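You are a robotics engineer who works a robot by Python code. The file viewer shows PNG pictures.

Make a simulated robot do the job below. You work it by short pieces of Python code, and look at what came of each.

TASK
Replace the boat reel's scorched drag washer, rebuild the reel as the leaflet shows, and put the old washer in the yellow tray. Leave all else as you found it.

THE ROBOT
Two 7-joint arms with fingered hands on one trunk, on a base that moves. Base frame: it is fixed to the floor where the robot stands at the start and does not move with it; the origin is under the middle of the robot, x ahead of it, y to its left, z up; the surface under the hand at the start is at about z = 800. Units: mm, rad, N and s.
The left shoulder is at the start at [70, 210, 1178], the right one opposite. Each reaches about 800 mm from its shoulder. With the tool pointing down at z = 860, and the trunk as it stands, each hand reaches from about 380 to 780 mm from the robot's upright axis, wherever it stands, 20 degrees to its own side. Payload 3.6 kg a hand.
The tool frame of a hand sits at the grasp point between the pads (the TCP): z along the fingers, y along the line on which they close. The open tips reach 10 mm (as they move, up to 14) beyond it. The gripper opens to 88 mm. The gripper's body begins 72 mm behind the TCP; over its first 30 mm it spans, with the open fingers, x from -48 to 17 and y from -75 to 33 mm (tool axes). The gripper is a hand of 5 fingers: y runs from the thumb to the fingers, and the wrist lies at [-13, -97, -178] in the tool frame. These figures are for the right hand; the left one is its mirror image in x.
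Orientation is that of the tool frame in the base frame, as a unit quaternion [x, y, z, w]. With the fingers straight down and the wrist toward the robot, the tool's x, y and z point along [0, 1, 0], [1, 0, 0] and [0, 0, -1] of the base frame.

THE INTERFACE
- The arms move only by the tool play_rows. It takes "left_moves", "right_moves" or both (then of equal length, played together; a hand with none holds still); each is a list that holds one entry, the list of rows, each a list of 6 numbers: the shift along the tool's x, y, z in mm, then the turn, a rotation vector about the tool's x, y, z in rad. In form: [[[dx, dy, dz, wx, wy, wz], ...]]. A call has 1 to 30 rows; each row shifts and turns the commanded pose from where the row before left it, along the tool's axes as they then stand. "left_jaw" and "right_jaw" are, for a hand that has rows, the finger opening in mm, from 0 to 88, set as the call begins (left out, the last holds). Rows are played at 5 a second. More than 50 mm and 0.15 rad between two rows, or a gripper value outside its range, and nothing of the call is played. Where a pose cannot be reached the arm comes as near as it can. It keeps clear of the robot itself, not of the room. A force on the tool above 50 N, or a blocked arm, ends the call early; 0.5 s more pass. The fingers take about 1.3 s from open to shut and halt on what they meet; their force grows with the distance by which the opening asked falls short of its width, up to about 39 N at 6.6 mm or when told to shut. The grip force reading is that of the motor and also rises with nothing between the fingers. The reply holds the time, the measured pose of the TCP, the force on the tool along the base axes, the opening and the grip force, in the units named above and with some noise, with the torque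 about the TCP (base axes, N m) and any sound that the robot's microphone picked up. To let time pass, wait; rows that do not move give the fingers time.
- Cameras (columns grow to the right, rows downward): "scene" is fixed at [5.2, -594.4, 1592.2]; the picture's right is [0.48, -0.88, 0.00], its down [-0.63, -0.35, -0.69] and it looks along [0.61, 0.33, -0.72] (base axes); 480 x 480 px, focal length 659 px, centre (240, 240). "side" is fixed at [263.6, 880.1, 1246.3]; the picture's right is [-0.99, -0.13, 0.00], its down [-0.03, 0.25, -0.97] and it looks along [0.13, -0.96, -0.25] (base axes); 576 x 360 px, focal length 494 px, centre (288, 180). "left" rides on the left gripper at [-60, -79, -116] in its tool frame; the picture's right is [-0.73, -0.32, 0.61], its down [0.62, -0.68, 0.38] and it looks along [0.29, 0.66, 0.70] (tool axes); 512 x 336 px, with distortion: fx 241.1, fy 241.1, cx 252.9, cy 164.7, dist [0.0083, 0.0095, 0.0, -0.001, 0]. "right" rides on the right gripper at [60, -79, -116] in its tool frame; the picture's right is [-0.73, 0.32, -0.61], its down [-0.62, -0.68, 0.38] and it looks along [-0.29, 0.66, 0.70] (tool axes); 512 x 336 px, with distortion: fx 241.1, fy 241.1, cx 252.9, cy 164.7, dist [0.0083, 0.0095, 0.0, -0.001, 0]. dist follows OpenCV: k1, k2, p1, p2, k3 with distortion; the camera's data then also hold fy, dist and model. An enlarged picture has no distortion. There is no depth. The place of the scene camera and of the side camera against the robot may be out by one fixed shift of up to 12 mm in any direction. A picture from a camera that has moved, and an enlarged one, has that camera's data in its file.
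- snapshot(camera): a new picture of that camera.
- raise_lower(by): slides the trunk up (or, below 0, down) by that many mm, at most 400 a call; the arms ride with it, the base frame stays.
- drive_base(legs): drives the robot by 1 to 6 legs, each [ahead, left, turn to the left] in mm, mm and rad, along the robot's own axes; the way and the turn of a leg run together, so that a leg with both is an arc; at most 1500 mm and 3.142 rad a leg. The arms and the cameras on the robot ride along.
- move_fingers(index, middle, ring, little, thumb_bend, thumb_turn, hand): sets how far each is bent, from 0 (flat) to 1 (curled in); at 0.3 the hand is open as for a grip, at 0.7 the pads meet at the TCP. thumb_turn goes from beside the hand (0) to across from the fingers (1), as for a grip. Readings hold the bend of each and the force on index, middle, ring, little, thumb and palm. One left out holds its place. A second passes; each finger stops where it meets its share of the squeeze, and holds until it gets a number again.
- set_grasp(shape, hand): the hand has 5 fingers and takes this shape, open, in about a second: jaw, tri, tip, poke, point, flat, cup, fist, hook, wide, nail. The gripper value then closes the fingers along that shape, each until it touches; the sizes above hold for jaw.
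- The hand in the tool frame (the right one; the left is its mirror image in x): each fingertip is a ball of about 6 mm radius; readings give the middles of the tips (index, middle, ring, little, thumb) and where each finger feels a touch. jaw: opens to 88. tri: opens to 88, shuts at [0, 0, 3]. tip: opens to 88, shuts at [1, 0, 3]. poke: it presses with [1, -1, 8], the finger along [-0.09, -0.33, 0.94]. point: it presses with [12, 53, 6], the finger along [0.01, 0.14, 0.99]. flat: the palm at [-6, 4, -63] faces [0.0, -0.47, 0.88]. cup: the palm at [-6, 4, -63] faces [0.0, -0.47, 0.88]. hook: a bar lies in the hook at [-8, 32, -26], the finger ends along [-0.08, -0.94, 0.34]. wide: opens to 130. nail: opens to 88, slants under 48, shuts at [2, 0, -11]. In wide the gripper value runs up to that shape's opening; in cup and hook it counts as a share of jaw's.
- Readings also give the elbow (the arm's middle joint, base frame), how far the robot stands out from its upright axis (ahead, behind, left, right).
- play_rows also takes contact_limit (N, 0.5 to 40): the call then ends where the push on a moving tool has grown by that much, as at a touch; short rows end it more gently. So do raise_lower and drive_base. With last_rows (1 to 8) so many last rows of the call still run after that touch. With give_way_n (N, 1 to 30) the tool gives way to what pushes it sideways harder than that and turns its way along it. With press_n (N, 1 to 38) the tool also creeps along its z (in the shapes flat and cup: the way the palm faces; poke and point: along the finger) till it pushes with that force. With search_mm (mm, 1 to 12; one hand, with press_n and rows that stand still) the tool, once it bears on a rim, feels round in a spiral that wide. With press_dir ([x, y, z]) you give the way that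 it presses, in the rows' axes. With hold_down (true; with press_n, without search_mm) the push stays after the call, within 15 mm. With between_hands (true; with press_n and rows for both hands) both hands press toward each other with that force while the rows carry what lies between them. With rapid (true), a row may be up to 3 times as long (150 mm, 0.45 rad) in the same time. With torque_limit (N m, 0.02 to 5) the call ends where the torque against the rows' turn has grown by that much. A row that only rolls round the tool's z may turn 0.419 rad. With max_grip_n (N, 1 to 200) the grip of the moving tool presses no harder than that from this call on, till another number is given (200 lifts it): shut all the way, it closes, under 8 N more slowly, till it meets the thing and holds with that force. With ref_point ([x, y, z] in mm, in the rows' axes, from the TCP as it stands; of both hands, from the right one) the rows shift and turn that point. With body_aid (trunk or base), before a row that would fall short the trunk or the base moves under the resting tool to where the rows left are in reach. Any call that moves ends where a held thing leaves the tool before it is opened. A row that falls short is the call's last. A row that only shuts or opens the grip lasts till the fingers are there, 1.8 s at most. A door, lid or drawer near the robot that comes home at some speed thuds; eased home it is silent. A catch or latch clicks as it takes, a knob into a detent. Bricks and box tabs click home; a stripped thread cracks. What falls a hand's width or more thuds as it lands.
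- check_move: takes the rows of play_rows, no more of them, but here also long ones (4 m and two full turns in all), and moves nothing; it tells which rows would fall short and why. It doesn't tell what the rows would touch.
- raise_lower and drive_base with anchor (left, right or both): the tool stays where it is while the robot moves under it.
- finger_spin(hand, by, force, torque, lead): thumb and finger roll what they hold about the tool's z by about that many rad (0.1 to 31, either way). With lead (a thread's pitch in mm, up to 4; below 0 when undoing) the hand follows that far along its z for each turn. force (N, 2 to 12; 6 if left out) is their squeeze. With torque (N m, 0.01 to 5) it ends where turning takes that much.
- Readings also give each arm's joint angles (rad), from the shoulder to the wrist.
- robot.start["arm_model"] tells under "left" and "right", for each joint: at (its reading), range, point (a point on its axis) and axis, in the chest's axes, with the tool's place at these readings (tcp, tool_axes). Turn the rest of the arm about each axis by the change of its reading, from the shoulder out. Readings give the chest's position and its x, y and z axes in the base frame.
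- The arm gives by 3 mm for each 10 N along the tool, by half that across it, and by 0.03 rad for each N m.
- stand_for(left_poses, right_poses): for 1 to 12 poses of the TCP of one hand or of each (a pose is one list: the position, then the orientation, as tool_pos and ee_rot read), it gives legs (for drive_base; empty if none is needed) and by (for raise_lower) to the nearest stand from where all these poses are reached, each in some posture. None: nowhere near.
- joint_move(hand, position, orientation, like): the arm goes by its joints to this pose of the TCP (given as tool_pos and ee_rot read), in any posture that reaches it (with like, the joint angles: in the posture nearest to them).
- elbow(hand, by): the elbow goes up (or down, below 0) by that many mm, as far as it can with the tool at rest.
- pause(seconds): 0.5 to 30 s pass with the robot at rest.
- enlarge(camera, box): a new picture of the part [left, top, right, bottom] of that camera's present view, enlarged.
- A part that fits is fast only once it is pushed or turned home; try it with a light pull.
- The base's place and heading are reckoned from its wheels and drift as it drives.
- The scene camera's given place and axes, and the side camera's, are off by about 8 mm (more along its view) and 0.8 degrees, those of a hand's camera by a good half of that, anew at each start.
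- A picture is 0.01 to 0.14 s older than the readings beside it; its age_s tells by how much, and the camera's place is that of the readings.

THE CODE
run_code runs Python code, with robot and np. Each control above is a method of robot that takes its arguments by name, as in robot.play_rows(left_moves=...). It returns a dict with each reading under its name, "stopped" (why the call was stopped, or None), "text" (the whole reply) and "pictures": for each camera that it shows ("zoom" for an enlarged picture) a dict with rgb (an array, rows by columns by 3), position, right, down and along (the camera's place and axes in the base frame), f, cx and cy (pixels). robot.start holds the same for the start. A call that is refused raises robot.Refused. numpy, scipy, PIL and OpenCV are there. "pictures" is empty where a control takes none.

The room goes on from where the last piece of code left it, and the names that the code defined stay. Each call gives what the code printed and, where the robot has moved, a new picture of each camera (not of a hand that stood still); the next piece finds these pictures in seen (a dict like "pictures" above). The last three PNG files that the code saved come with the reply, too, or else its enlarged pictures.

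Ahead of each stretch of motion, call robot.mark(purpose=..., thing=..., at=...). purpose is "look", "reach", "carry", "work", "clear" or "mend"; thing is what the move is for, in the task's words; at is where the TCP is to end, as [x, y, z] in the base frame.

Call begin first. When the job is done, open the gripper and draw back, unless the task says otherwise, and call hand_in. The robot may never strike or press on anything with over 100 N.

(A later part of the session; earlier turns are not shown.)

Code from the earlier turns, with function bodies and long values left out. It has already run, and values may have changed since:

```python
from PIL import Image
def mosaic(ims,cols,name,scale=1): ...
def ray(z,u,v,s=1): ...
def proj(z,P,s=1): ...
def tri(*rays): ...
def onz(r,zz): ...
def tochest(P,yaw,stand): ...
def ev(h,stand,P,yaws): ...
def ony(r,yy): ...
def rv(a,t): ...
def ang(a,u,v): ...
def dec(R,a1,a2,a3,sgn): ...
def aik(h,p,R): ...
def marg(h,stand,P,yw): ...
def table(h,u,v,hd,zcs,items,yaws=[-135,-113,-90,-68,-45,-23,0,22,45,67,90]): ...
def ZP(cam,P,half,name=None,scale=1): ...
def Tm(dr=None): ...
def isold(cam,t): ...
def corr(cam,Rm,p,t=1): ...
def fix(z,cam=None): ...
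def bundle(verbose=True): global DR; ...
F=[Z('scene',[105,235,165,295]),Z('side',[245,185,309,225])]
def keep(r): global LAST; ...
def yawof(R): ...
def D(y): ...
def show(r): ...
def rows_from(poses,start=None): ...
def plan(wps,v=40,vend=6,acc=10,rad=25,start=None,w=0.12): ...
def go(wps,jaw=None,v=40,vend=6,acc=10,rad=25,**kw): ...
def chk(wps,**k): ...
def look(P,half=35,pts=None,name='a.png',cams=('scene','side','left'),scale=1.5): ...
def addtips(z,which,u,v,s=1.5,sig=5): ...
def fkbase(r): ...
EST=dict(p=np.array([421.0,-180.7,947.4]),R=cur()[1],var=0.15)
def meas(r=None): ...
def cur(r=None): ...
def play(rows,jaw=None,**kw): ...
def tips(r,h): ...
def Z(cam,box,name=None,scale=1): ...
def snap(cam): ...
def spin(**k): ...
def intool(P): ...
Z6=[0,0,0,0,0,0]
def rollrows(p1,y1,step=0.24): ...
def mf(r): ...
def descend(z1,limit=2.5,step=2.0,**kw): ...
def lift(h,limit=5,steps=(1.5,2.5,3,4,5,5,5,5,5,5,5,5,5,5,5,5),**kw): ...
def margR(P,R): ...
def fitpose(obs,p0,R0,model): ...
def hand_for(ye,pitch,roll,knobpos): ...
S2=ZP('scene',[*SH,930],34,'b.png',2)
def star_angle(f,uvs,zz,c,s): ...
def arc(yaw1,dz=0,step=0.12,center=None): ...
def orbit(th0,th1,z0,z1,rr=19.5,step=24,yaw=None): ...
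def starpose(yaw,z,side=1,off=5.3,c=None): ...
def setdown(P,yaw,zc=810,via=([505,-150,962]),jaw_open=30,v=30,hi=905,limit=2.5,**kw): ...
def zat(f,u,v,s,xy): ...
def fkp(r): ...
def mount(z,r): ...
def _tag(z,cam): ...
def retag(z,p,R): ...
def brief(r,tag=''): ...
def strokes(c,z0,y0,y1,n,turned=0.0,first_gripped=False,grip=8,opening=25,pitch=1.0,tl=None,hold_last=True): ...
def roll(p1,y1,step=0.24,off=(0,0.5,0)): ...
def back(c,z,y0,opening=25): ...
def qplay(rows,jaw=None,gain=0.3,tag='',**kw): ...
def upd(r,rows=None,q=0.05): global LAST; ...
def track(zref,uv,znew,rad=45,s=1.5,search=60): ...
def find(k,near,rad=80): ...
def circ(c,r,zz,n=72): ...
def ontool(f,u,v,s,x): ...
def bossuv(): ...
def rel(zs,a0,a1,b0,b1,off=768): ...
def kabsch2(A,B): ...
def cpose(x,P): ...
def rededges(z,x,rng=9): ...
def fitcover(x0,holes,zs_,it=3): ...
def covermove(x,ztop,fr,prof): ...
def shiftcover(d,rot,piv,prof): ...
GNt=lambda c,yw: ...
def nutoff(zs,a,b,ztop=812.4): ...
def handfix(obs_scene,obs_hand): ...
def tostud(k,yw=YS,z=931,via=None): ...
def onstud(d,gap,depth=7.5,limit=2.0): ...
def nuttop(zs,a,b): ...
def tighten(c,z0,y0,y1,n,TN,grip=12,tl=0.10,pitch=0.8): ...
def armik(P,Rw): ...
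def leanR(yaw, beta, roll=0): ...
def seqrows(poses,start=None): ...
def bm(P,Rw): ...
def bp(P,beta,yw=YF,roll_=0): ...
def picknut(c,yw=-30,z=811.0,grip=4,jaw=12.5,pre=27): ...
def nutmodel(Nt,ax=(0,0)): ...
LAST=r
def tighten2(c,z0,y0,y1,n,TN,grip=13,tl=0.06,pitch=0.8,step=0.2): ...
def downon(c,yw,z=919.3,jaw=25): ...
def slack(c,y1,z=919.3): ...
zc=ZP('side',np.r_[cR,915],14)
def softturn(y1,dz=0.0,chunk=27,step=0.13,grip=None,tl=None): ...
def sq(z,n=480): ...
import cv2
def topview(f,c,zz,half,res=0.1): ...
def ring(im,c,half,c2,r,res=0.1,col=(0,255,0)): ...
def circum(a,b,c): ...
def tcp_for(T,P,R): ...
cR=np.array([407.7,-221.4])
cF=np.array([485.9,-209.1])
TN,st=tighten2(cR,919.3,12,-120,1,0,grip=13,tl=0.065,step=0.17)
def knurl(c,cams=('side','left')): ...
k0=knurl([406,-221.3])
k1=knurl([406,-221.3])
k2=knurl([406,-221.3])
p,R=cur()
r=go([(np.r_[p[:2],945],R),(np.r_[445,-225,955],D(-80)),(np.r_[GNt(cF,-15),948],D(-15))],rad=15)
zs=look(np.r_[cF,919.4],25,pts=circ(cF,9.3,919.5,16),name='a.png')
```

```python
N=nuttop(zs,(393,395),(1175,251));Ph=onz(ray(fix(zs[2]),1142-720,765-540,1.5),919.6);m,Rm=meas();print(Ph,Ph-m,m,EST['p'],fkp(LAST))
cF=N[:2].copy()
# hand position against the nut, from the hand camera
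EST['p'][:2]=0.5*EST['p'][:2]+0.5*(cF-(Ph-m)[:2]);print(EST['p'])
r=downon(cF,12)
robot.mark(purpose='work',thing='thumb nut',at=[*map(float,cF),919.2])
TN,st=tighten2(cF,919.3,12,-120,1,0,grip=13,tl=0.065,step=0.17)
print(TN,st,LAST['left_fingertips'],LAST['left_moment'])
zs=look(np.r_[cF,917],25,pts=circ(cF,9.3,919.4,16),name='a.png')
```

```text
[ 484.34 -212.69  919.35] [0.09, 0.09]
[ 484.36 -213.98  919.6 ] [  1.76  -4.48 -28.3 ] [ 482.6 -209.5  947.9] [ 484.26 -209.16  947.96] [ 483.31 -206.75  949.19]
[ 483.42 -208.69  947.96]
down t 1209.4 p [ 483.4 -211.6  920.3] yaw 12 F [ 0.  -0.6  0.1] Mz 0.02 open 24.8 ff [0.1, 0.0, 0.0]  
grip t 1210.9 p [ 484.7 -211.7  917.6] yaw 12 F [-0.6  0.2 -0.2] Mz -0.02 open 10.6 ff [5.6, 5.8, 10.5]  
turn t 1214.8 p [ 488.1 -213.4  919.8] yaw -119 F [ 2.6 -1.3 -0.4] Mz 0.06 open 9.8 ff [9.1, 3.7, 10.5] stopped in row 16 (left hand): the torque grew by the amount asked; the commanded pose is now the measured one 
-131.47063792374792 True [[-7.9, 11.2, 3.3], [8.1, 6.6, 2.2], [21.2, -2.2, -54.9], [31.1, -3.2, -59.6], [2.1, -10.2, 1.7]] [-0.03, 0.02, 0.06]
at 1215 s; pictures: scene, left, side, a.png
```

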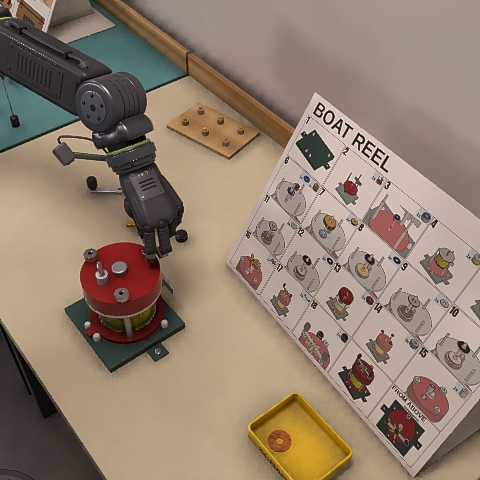

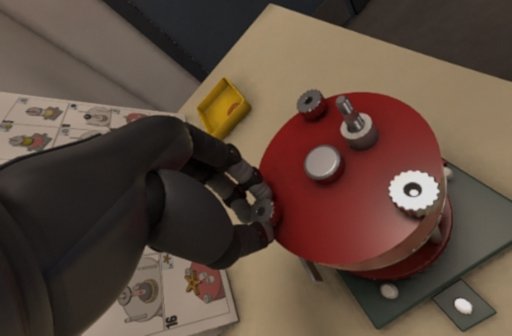

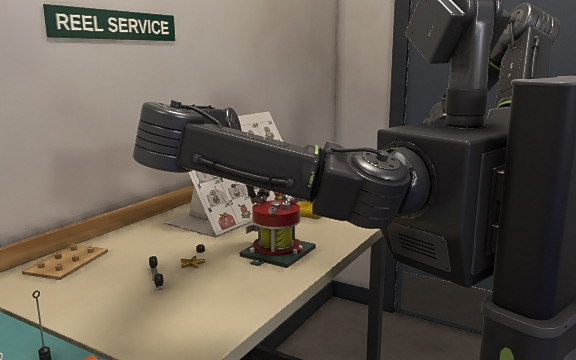

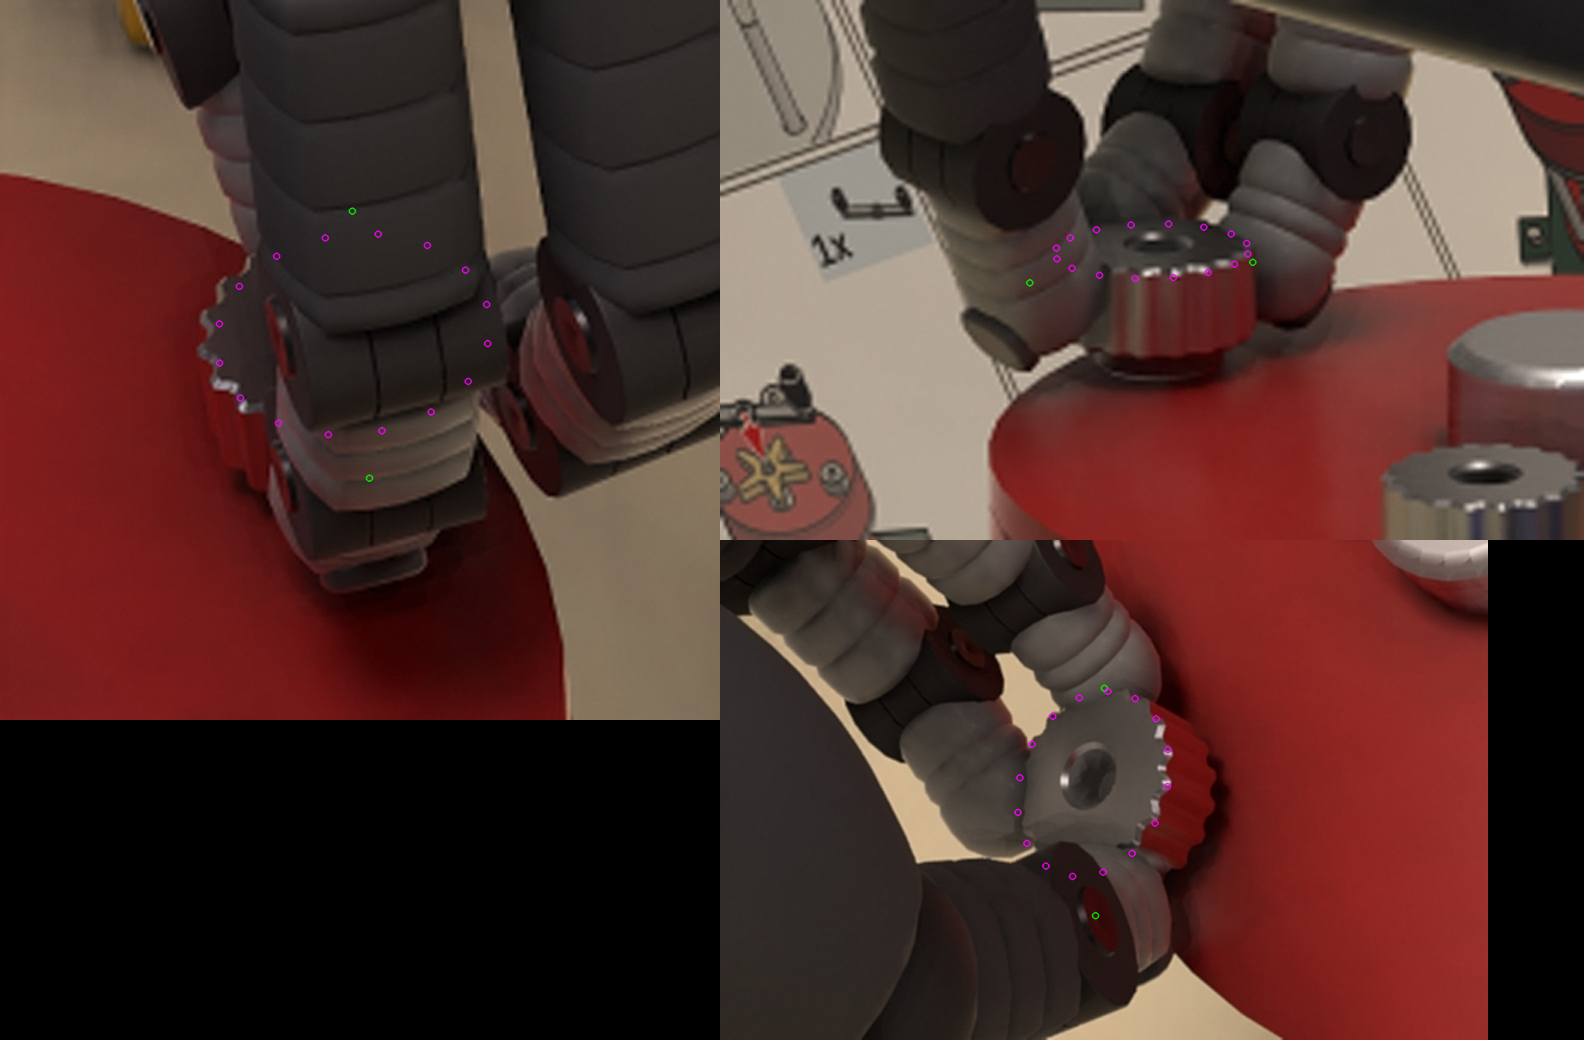

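```python
k0=knurl(cF)
r=softturn(yawof(cur()[1])-9,step=0.08)
print(r['left_moment'],r['left_fingertips'])
k1=knurl(cF)
mosaic([sq(z,560) for z in k0+k1],2,'a.png')
```

```text
turn t 1215.9 p [ 488.2 -213.8  918.9] yaw -128 F [ 3.78 -1.75  0.56] Mz 0.09 open 8.8 ff [10.0, 3.1, 11.4]  
[-0.01, 0.01, 0.09] [[-8.6, 13.3, 2.5], [8.1, 6.4, 2.5], [21.2, -2.2, -54.9], [31.1, -3.2, -59.6], [-0.3, -10.8, 1.9]]
at 1216 s; pictures: scene, left, side, a.png
```

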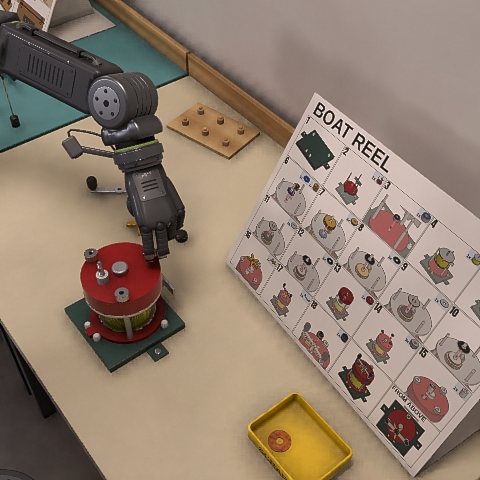

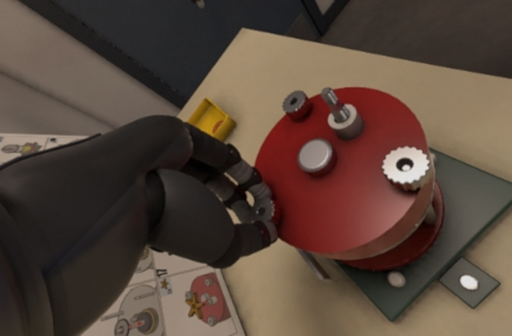

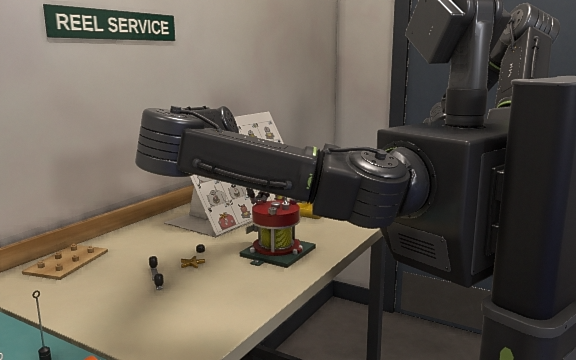

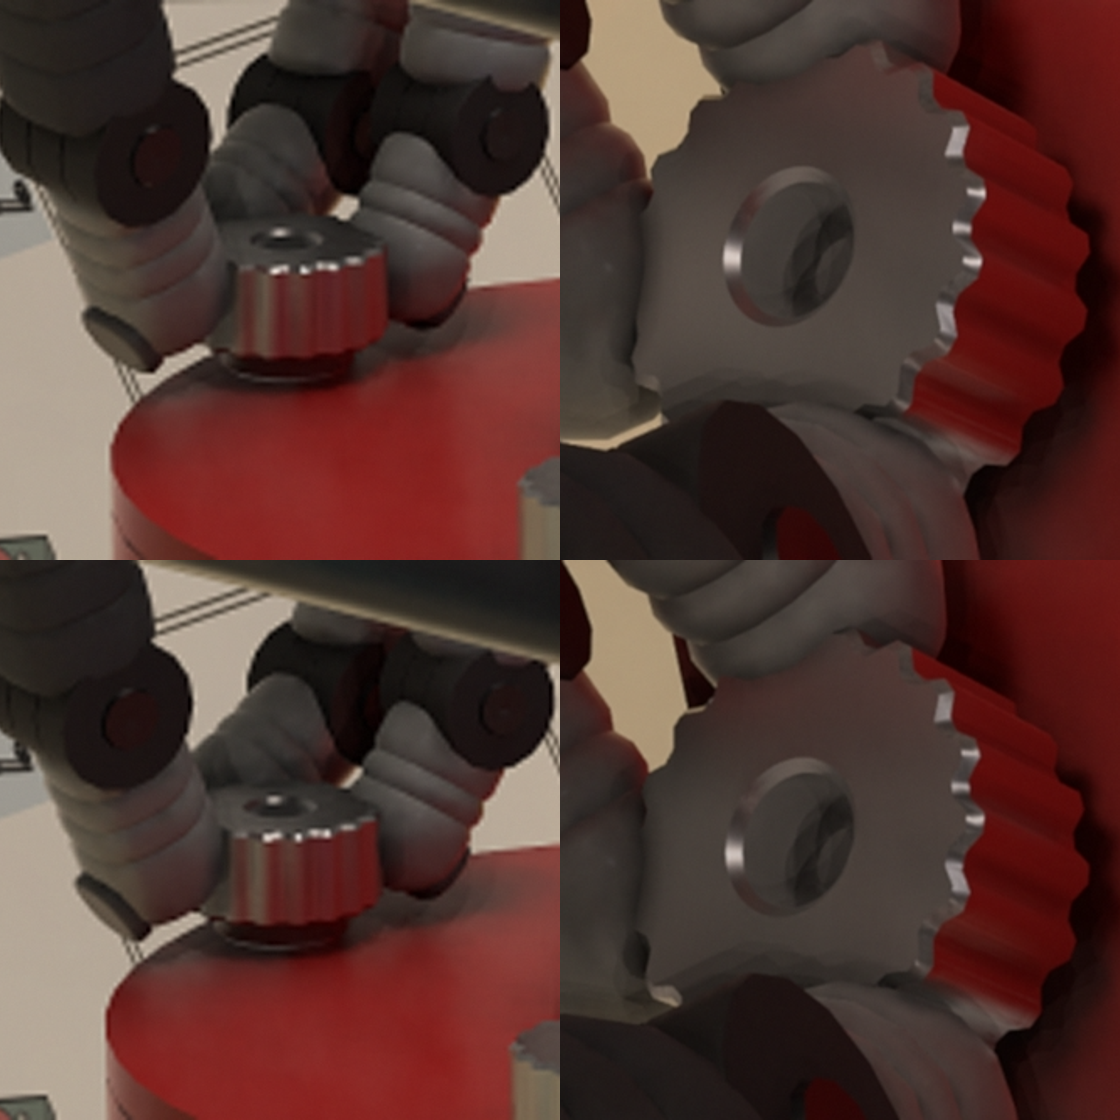

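```python
cL=np.array([442.8,-144.3])
robot.mark(purpose='reach',thing='thumb nut',at=[*map(float,cL),919.3])
r=qplay([Z6,Z6,[0,0,-3,0,0,0]],jaw=27)
p,R=cur()
r=go([(np.r_[p[:2],945],R),(np.r_[475,-170,955],D(-75)),(np.r_[GNt(cL,-15),955],D(-15))],rad=15)
zs=look(np.r_[cL,919.4],25,pts=circ(cL,9.3,919.5,16),name='a.png')
```

```text
t 1218.8 p [ 485.9 -212.5  924.2] yaw -128 F [ 0.7 -0.3  0.4] Mz -0.01 open 26.5 ff [0.0, 0.0, 0.1]  
t 1223.4 stop: None | p [ 441.2 -143.5  955.7] yaw -15.1 tilt [0.18 0.14] F [-0.2, 0.1, -0.4] M [-0.01, 0.03, -0.01] open 26.5 grip 0.0 ff [0.0, 0.1, 0.1, 0.0, 0.1, 0.0]
   tips [[-6.8, 19.9, 4.1], [6.7, 20.4, 3.1], [20.4, -5.9, -47.0], [31.0, -5.7, -51.9], [-0.3, -20.0, 2.8]] q [2.581, 0.487, -2.267, 2.342, 1.566, -1.255, 2.124] chest z 1049.1
   * left joints allow a turn about the tool's z of: [2.967, -1.222]
   est [ 441.82 -143.89  955.28]
at 1223 s; pictures: scene, left, side, a.png
```

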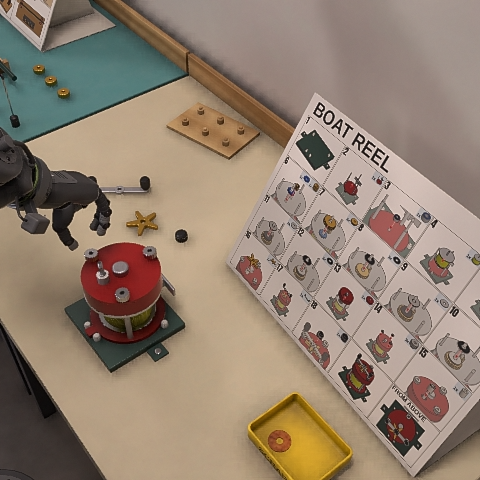

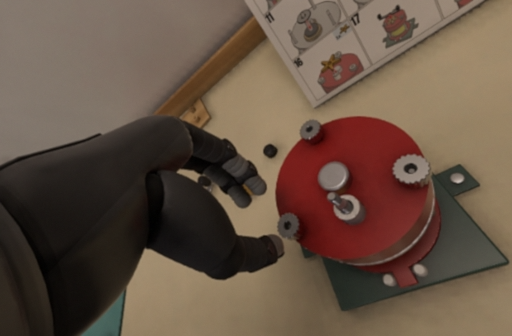

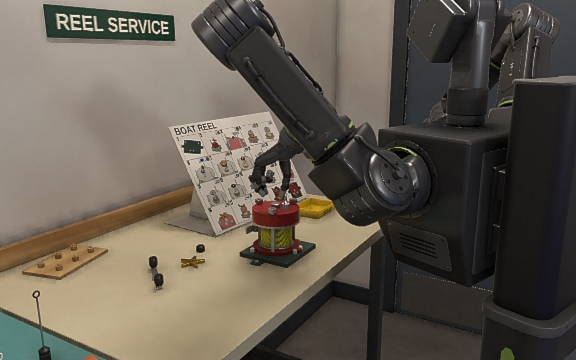

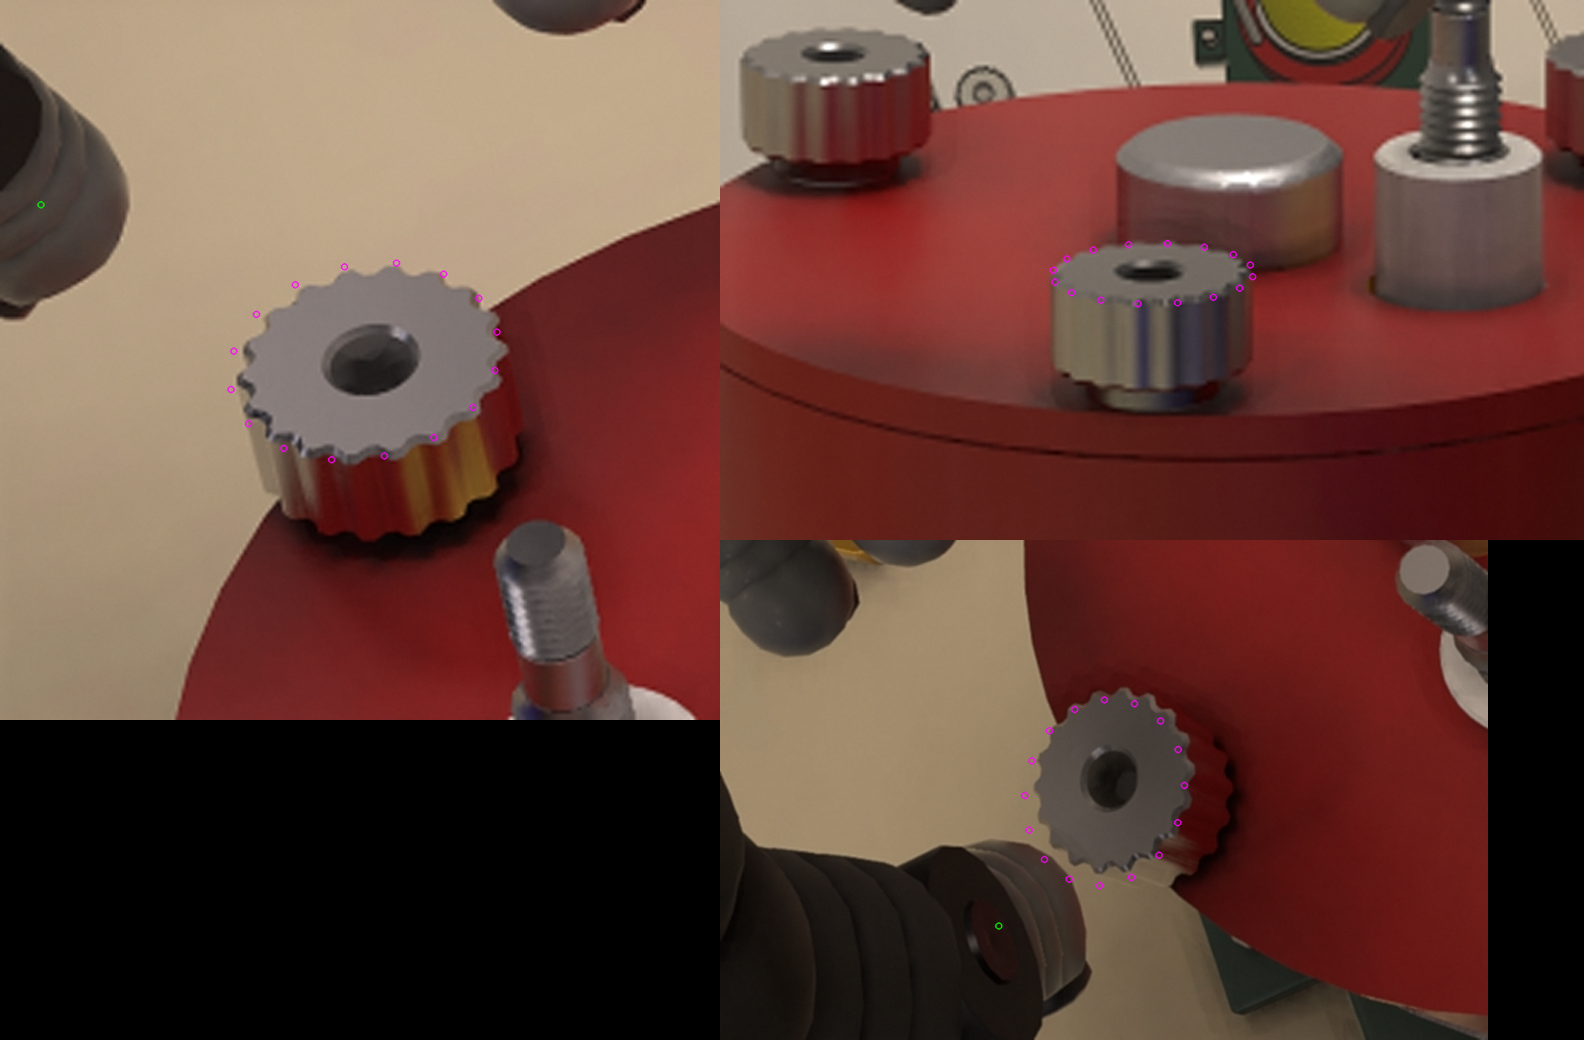

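```python
N=nuttop(zs,(371,359),(1149,271));Ph=onz(ray(fix(zs[2]),1110-720,779-540,1.5),919.6);m,Rm=meas();print(Ph,Ph-m,m,EST['p'],fkp(LAST))
cL=N[:2].copy()
EST['p'][:2]=0.5*EST['p'][:2]+0.5*(cL-(Ph-m)[:2]);print(EST['p'])
r=downon(cL,15)
robot.mark(purpose='work',thing='thumb nut',at=[*map(float,cL),919.2])
TN,st=tighten2(cL,919.3,15,-90,1,0,grip=13,tl=0.065,step=0.17)
print(TN,st,LAST['left_fingertips'],LAST['left_moment'])
zs=look(np.r_[cL,922],35,pts=circ(cL,9.3,919.4,16),name='a.png')
```

```text
[ 443.14 -144.68  919.58] [0.06, 0.06]
[ 442.82 -145.74  919.6 ] [  1.62  -2.24 -36.1 ] [ 441.2 -143.5  955.7] [ 441.82 -143.89  955.28] [ 440.89 -140.24  955.65]
[ 441.67 -143.16  955.28]
Traceback (most recent call last):
  File "code289", line 4, in <module>
    r=downon(cL,15)
  File "code244", line 3, in downon
    return qplay(rows_from([(np.r_[p[:2]+(g-p[:2])*s,p[2]+(z-p[2])*t],D(y0+(yw-y0)*s)) for s,t in ((0.25,0.04),(0.55,0.12),(0.82,0.25),(0.97,0.43),(1,0.63),(1,0.81),(1,0.94),(1,1))]),jaw=jaw,tag='down',gain=0.2)
  File "code80", line 2, in qplay
    def qplay(rows,jaw=None,gain=0.3,tag='',**kw): return _q(rows,jaw,gain,tag,**kw)
                                                          ~~^^^^^^^^^^^^^^^^^^^^^^^^
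  File "code76", line 14, in qplay
    r=robot.play_rows(**a,**kw);LAST=r;m,Rm=meas(r)
Refused: row 2 steps farther than a row can; nothing moved
at 1223 s; pictures: scene, side
```

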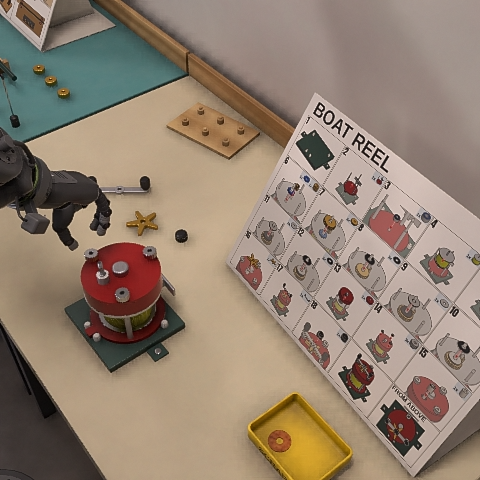

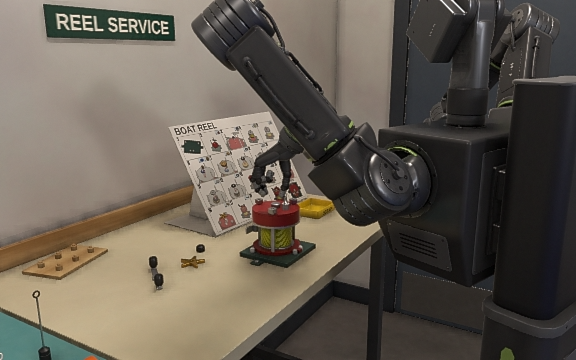

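```python
r=downon(cL,13)
robot.mark(purpose='work',thing='thumb nut',at=[*map(float,cL),919.2])
TN,st=tighten2(cL,919.3,13,-92,1,0,grip=13,tl=0.065,step=0.17)
print(TN,st,LAST['left_fingertips'],LAST['left_moment'])
zs=look(np.r_[cL,922],35,pts=circ(cL,9.3,919.4,16),name='a.png')
```

```text
down t 1225.4 p [ 442.  -146.6  919.4] yaw 13 F [-0.8  0.8  0.5] Mz 0.01 open 24.3 ff [0.1, 0.1, 0.1]  
grip t 1227.2 p [ 442.2 -146.9  919.3] yaw 13 F [ 1.1 -0.2 -0.5] Mz 0.0 open 7.5 ff [5.3, 4.4, 7.0]  
turn t 1231.1 p [ 443.3 -143.6  917.4] yaw -92 F [-0.51  1.42  0.  ] Mz 0.08 open 7.4 ff [7.5, 7.1, 11.1] stopped in row 14 (left hand): the torque grew by the amount asked; the commanded pose is now the measured one 
-104.96272569895619 True [[-7.5, 10.5, 4.2], [7.7, 8.1, 2.7], [21.8, -3.6, -55.2], [31.0, -5.0, -58.6], [-0.2, -9.0, 2.0]] [0.0, 0.04, 0.08]
at 1231 s; pictures: scene, left, side, a.png
```

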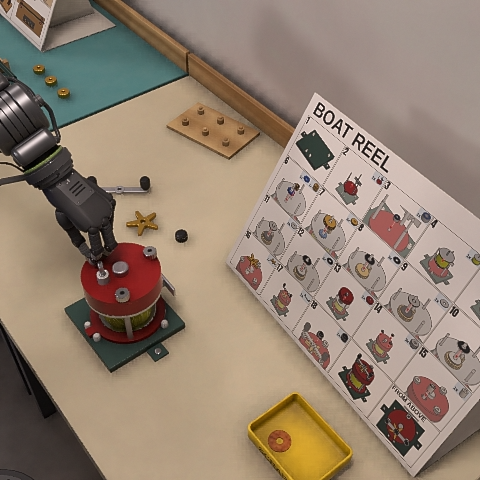

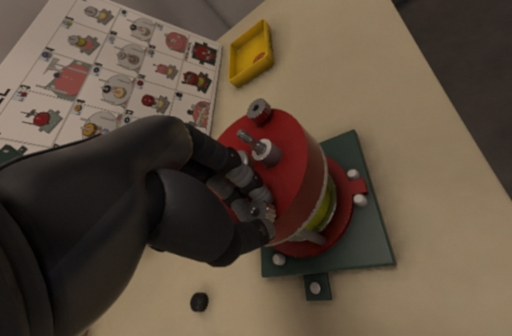

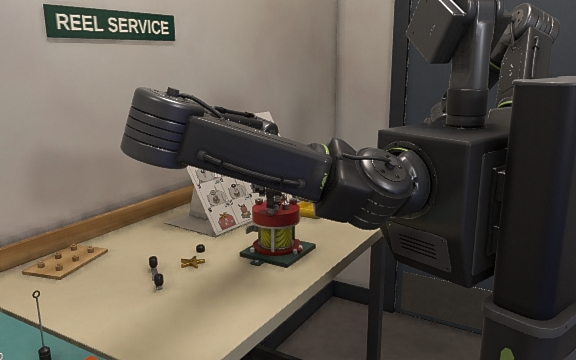

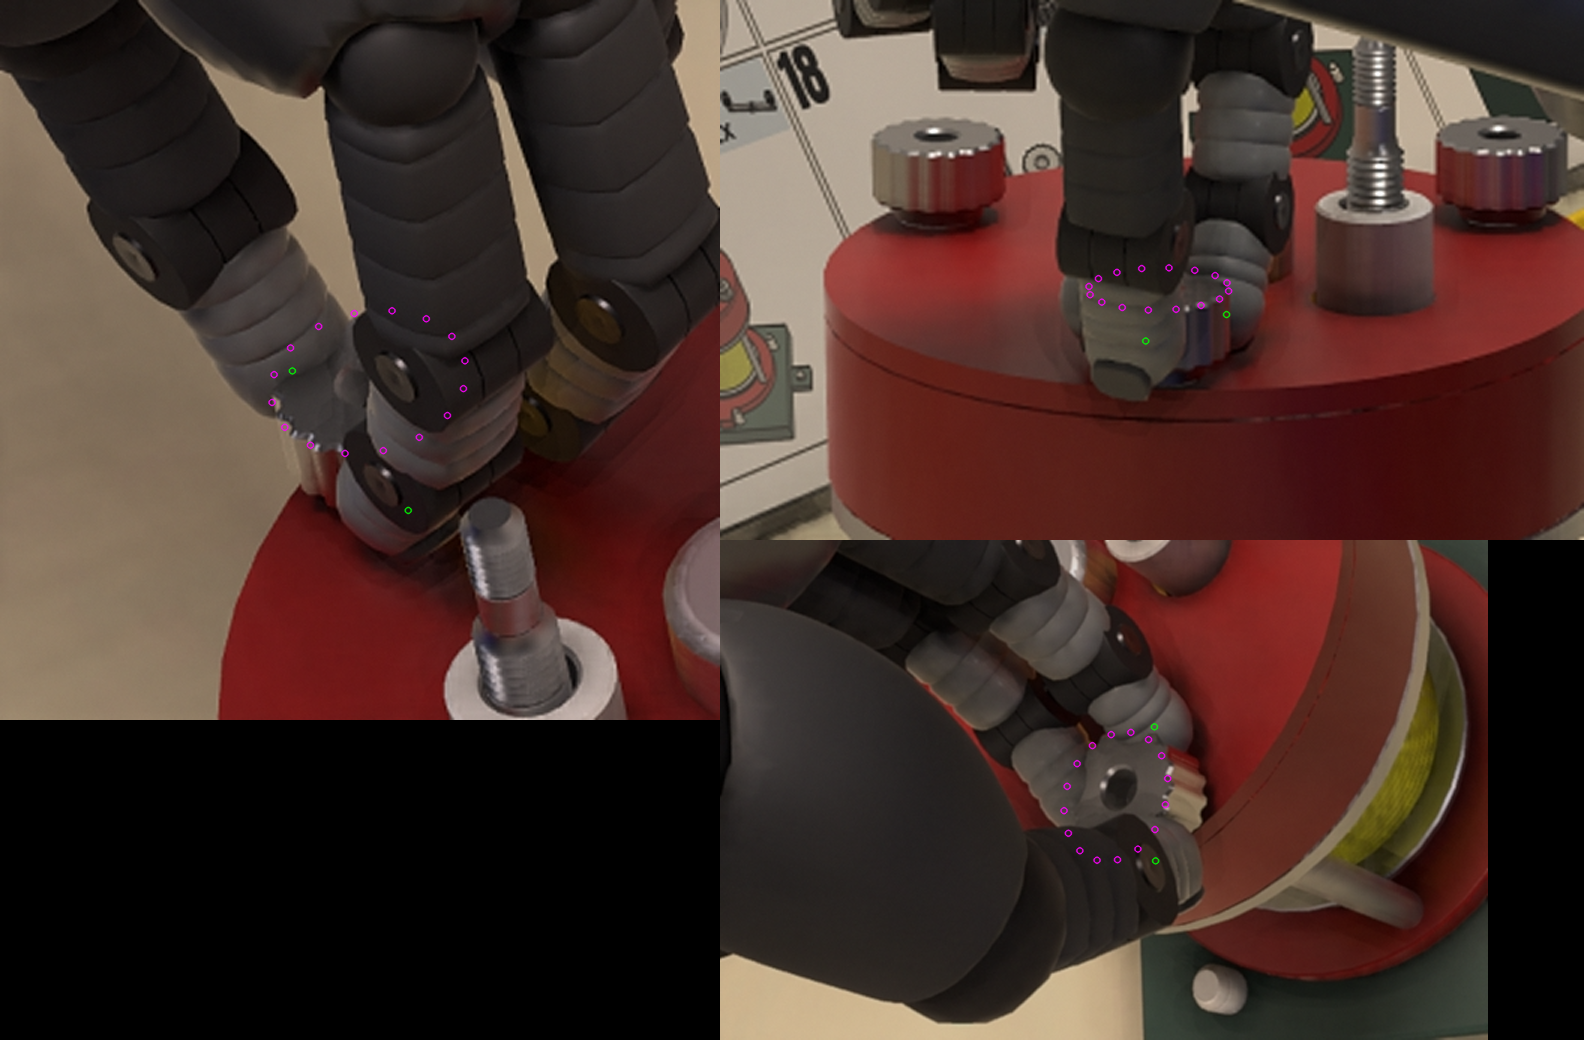

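```python
k0=knurl(cL,('scene','left'))
r=softturn(yawof(cur()[1])-9,step=0.08)
print(r['left_moment'],r['left_fingertips'])
k1=knurl(cL,('scene','left'))
mosaic([sq(z,560) for z in k0+k1],2,'a.png')
```

```text
turn t 1232.3 p [ 443.4 -143.3  917.6] yaw -100 F [ 1.84 -1.19  0.03] Mz 0.11 open 6.3 ff [9.7, 14.2, 10.4]  
[0.03, -0.03, 0.11] [[-8.8, 9.0, 2.9], [7.9, 8.7, 3.0], [21.5, -4.3, -55.3], [31.0, -5.0, -58.6], [-0.2, -9.0, 2.0]]
at 1232 s; pictures: scene, left, side, a.png
```

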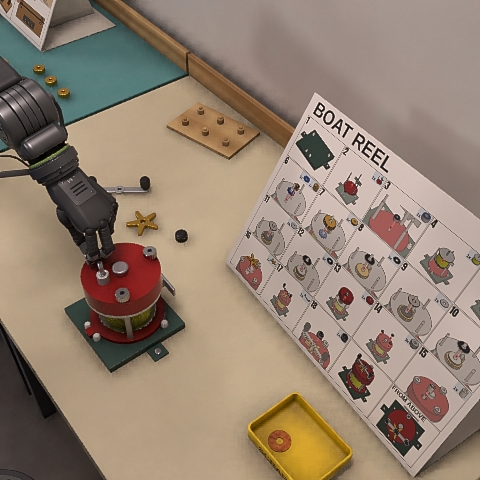

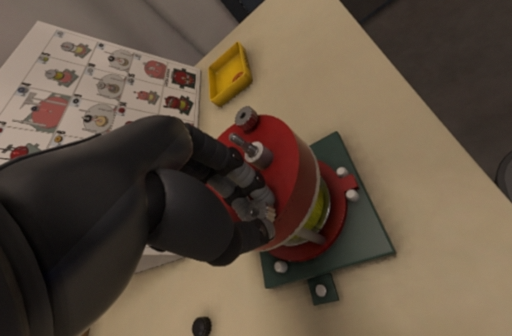

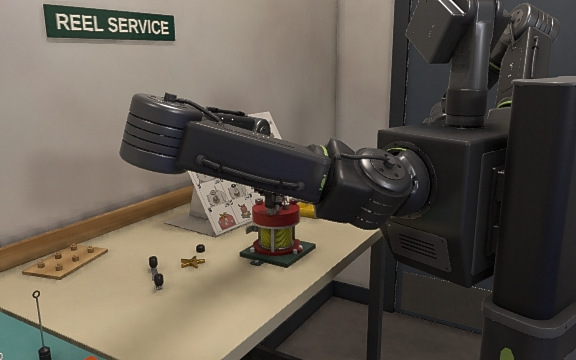

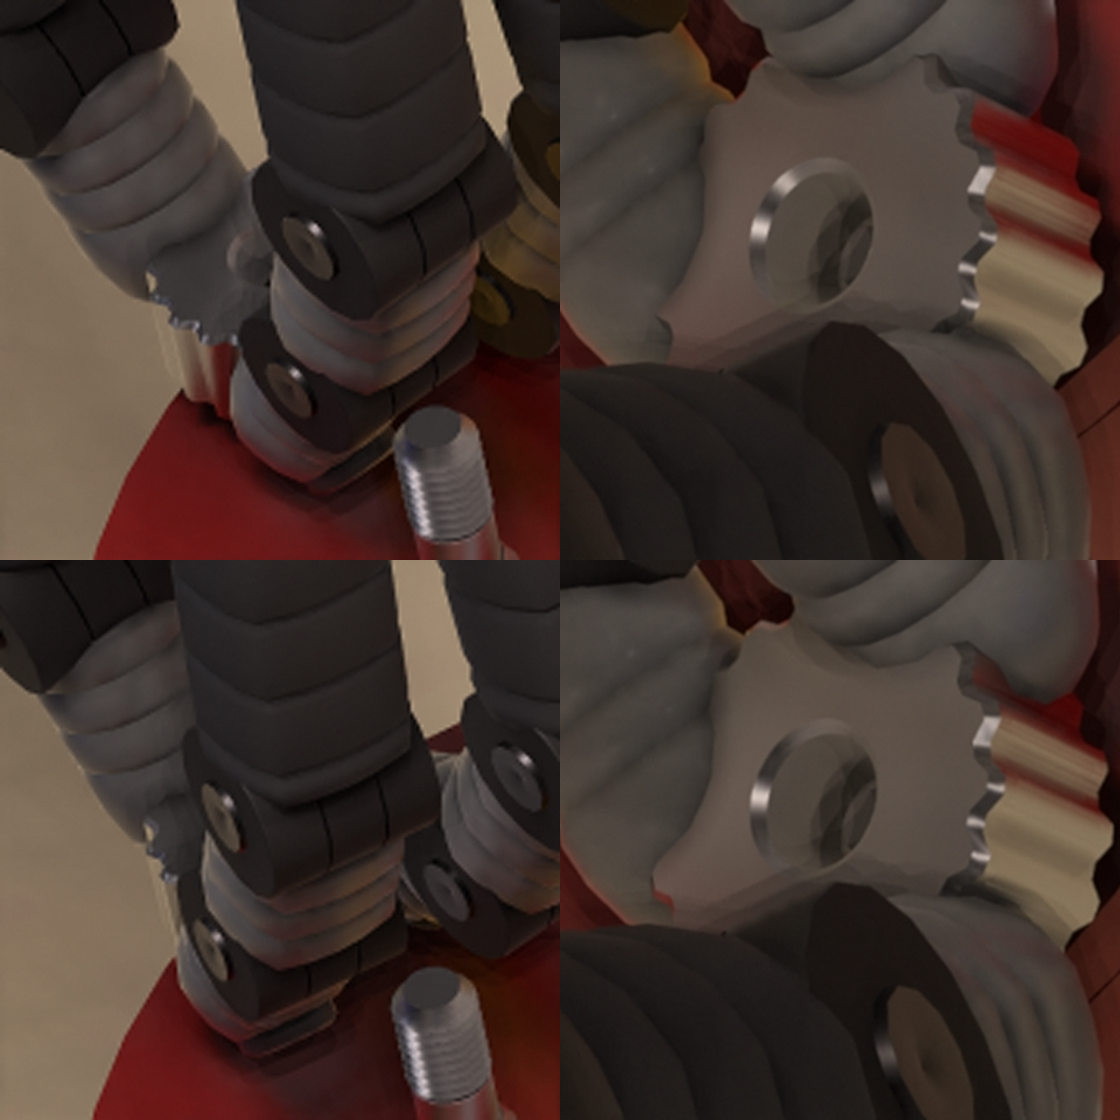

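```python
zs=[ZP(c,np.array([615.5,-102.3,806.]),36) for c in ('scene','side')]
ims=[ring(topview(fix(z),(615.5,-102.3),807.4,36,0.09),(615.5,-102.3),36,(615.5,-102.3),27.3,0.09) for z in zs]
mosaic(ims,2,'a.png');mosaic([sq(z,700) for z in zs],2,'b.png')
```

```text
at 1232 s; pictures: a.png, b.png
```

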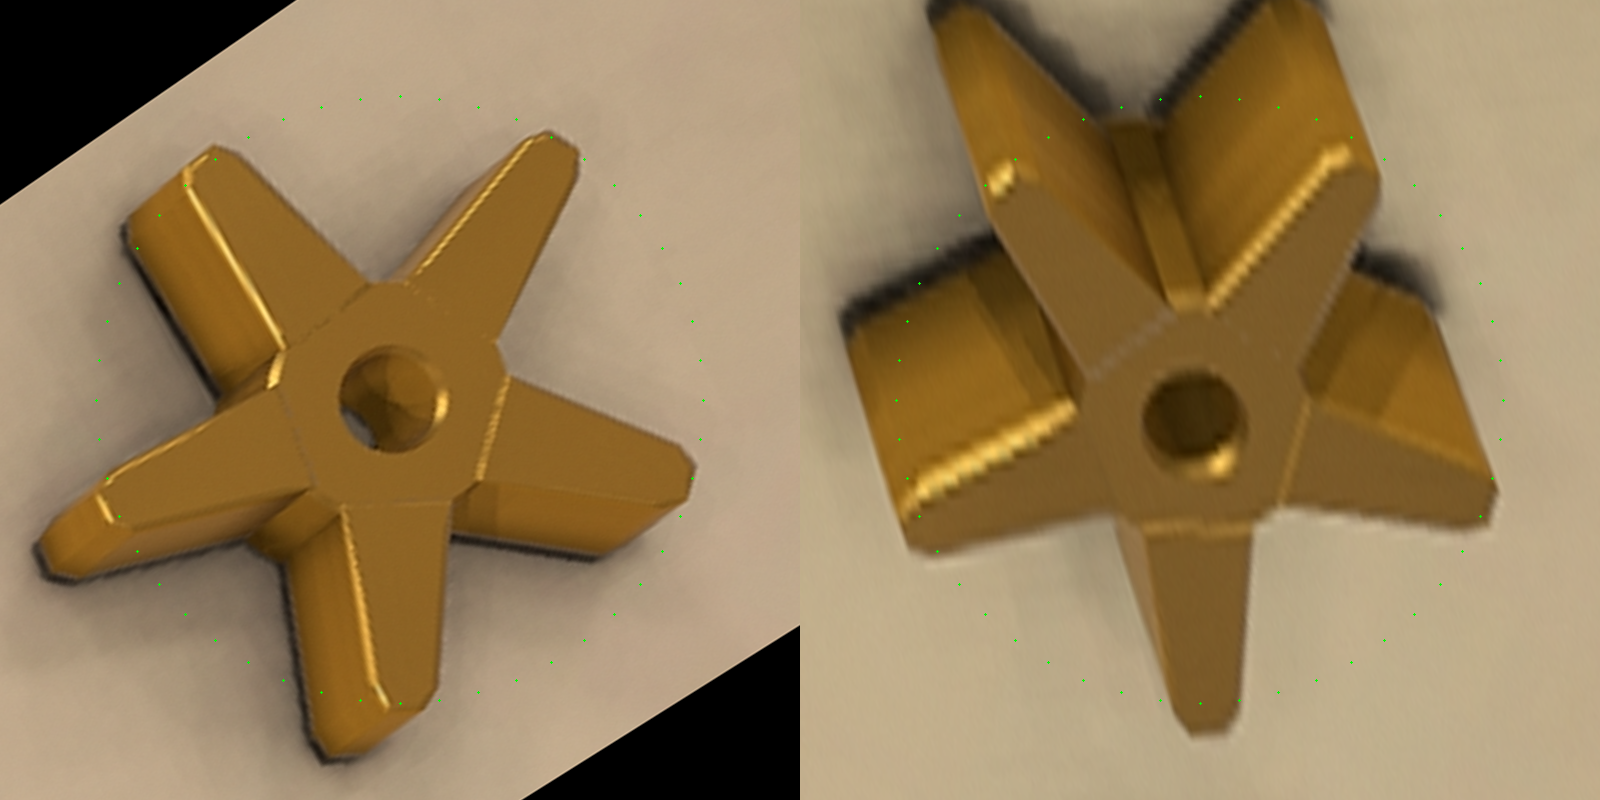

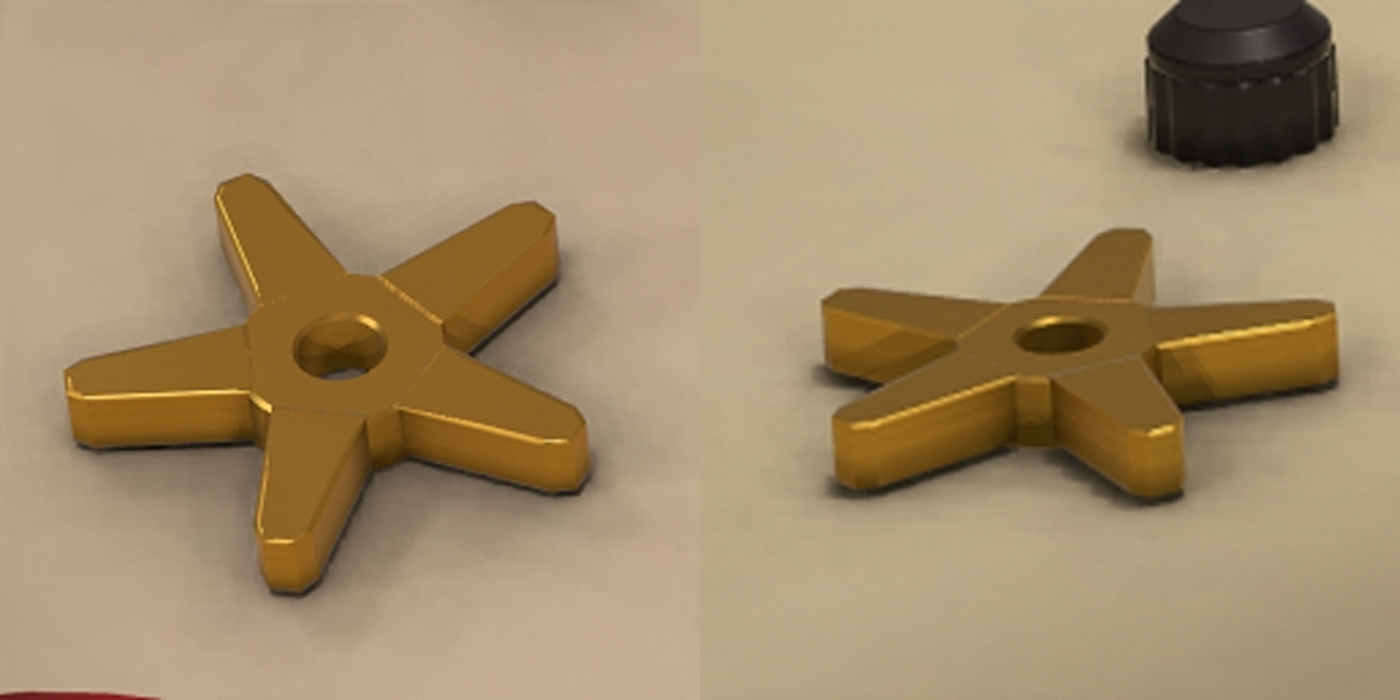

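```python
f=fix(F[1]);im=np.array(Image.fromarray(f['rgb']).resize((f['rgb'].shape[1]*2,f['rgb'].shape[0]*2),Image.LANCZOS))
for zz in (907.6,920.1,924,931,936,951):
    u_,v_=proj(f,np.array([418.5,-181.5,zz]));cv2.line(im,(int(u_*2)+60,int(v_*2)),(int(u_*2)+160,int(v_*2)),(0,255,0),1);cv2.putText(im,str(zz),(int(u_*2)+165,int(v_*2)+5),0,0.6,(0,255,0),1);cv2.circle(im,(int(u_*2),int(v_*2)),2,(0,255,0),-1)
Image.fromarray(im).save('a.png')
f=fix(zc);im=np.array(Image.fromarray(f['rgb']).resize((f['rgb'].shape[1]*2,f['rgb'].shape[0]*2),Image.LANCZOS))
for zz in (907.6,920.1,924,931,936,944.4):
    u_,v_=proj(f,np.array([418.5,-181.5,zz]));cv2.putText(im,str(zz),(int(u_*2)+165,int(v_*2)+5),0,0.6,(0,255,0),1);cv2.circle(im,(int(u_*2),int(v_*2)),2,(0,255,0),-1)
Image.fromarray(im).save('b.png')
print(tri(ray(fix(zs[0]),340*480/700,346*480/700),ray(fix(zs[1]),(1061-700)*360/700+108,337*360/700)),zs[0]['rgb'].shape,zs[1]['rgb'].shape)
```

```text
(array([ 614.32, -102.62,  808.14]), [0.03, 0.03]) (480, 480, 3) (360, 576, 3)
at 1232 s; pictures: a.png, b.png
```

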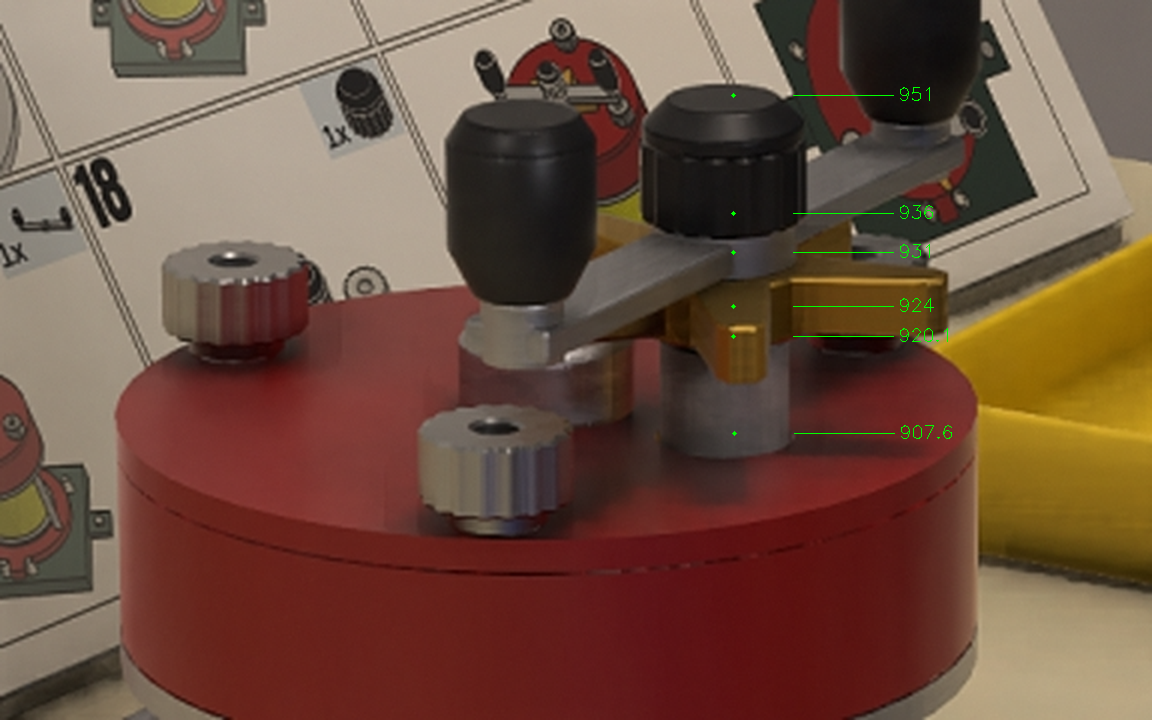

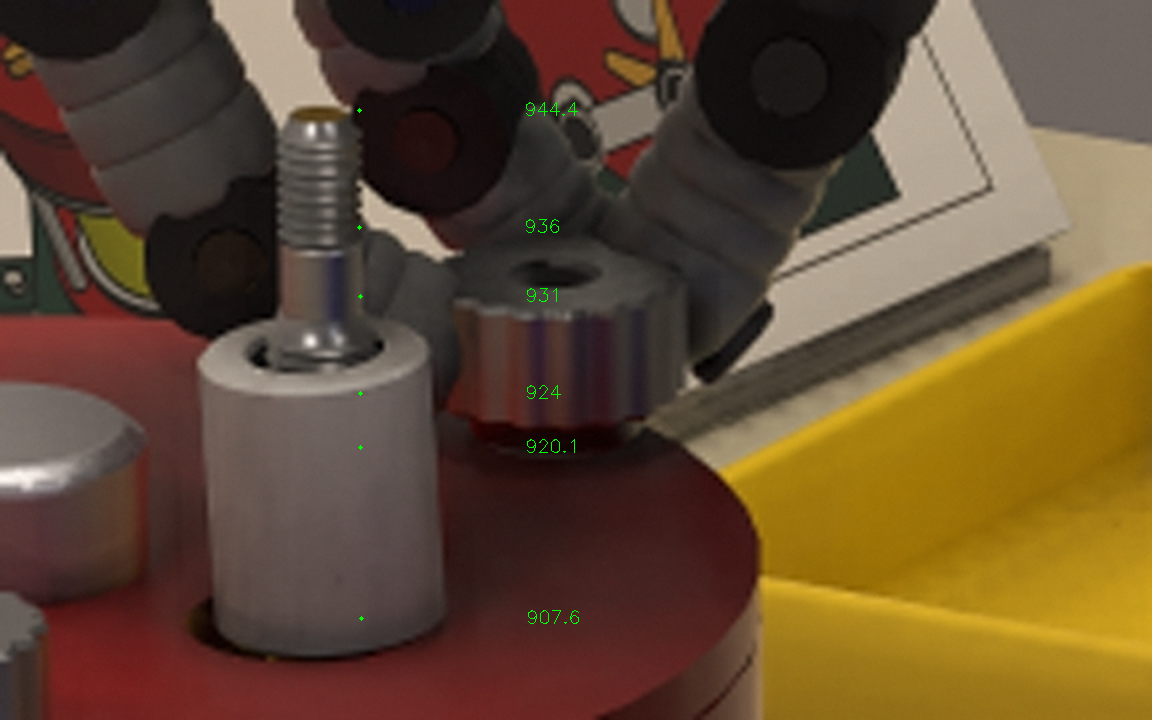

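```python
f=fix(S2);Image.fromarray(f['rgb']).resize((960,960),Image.LANCZOS).save('a.png')
zs=[ZP(c,np.array([418.5,-181,925.]),22) for c in ('scene','side')]
mosaic([np.array(Image.fromarray(z['rgb']).resize((z['rgb'].shape[1]*2,z['rgb'].shape[0]*2),Image.LANCZOS)) for z in zs],2,'b.png')
print([ (i,z.get('cam')) for i,z in enumerate(F)])
```

```text
[(0, 'scene'), (1, 'side')]
at 1232 s; pictures: a.png
```

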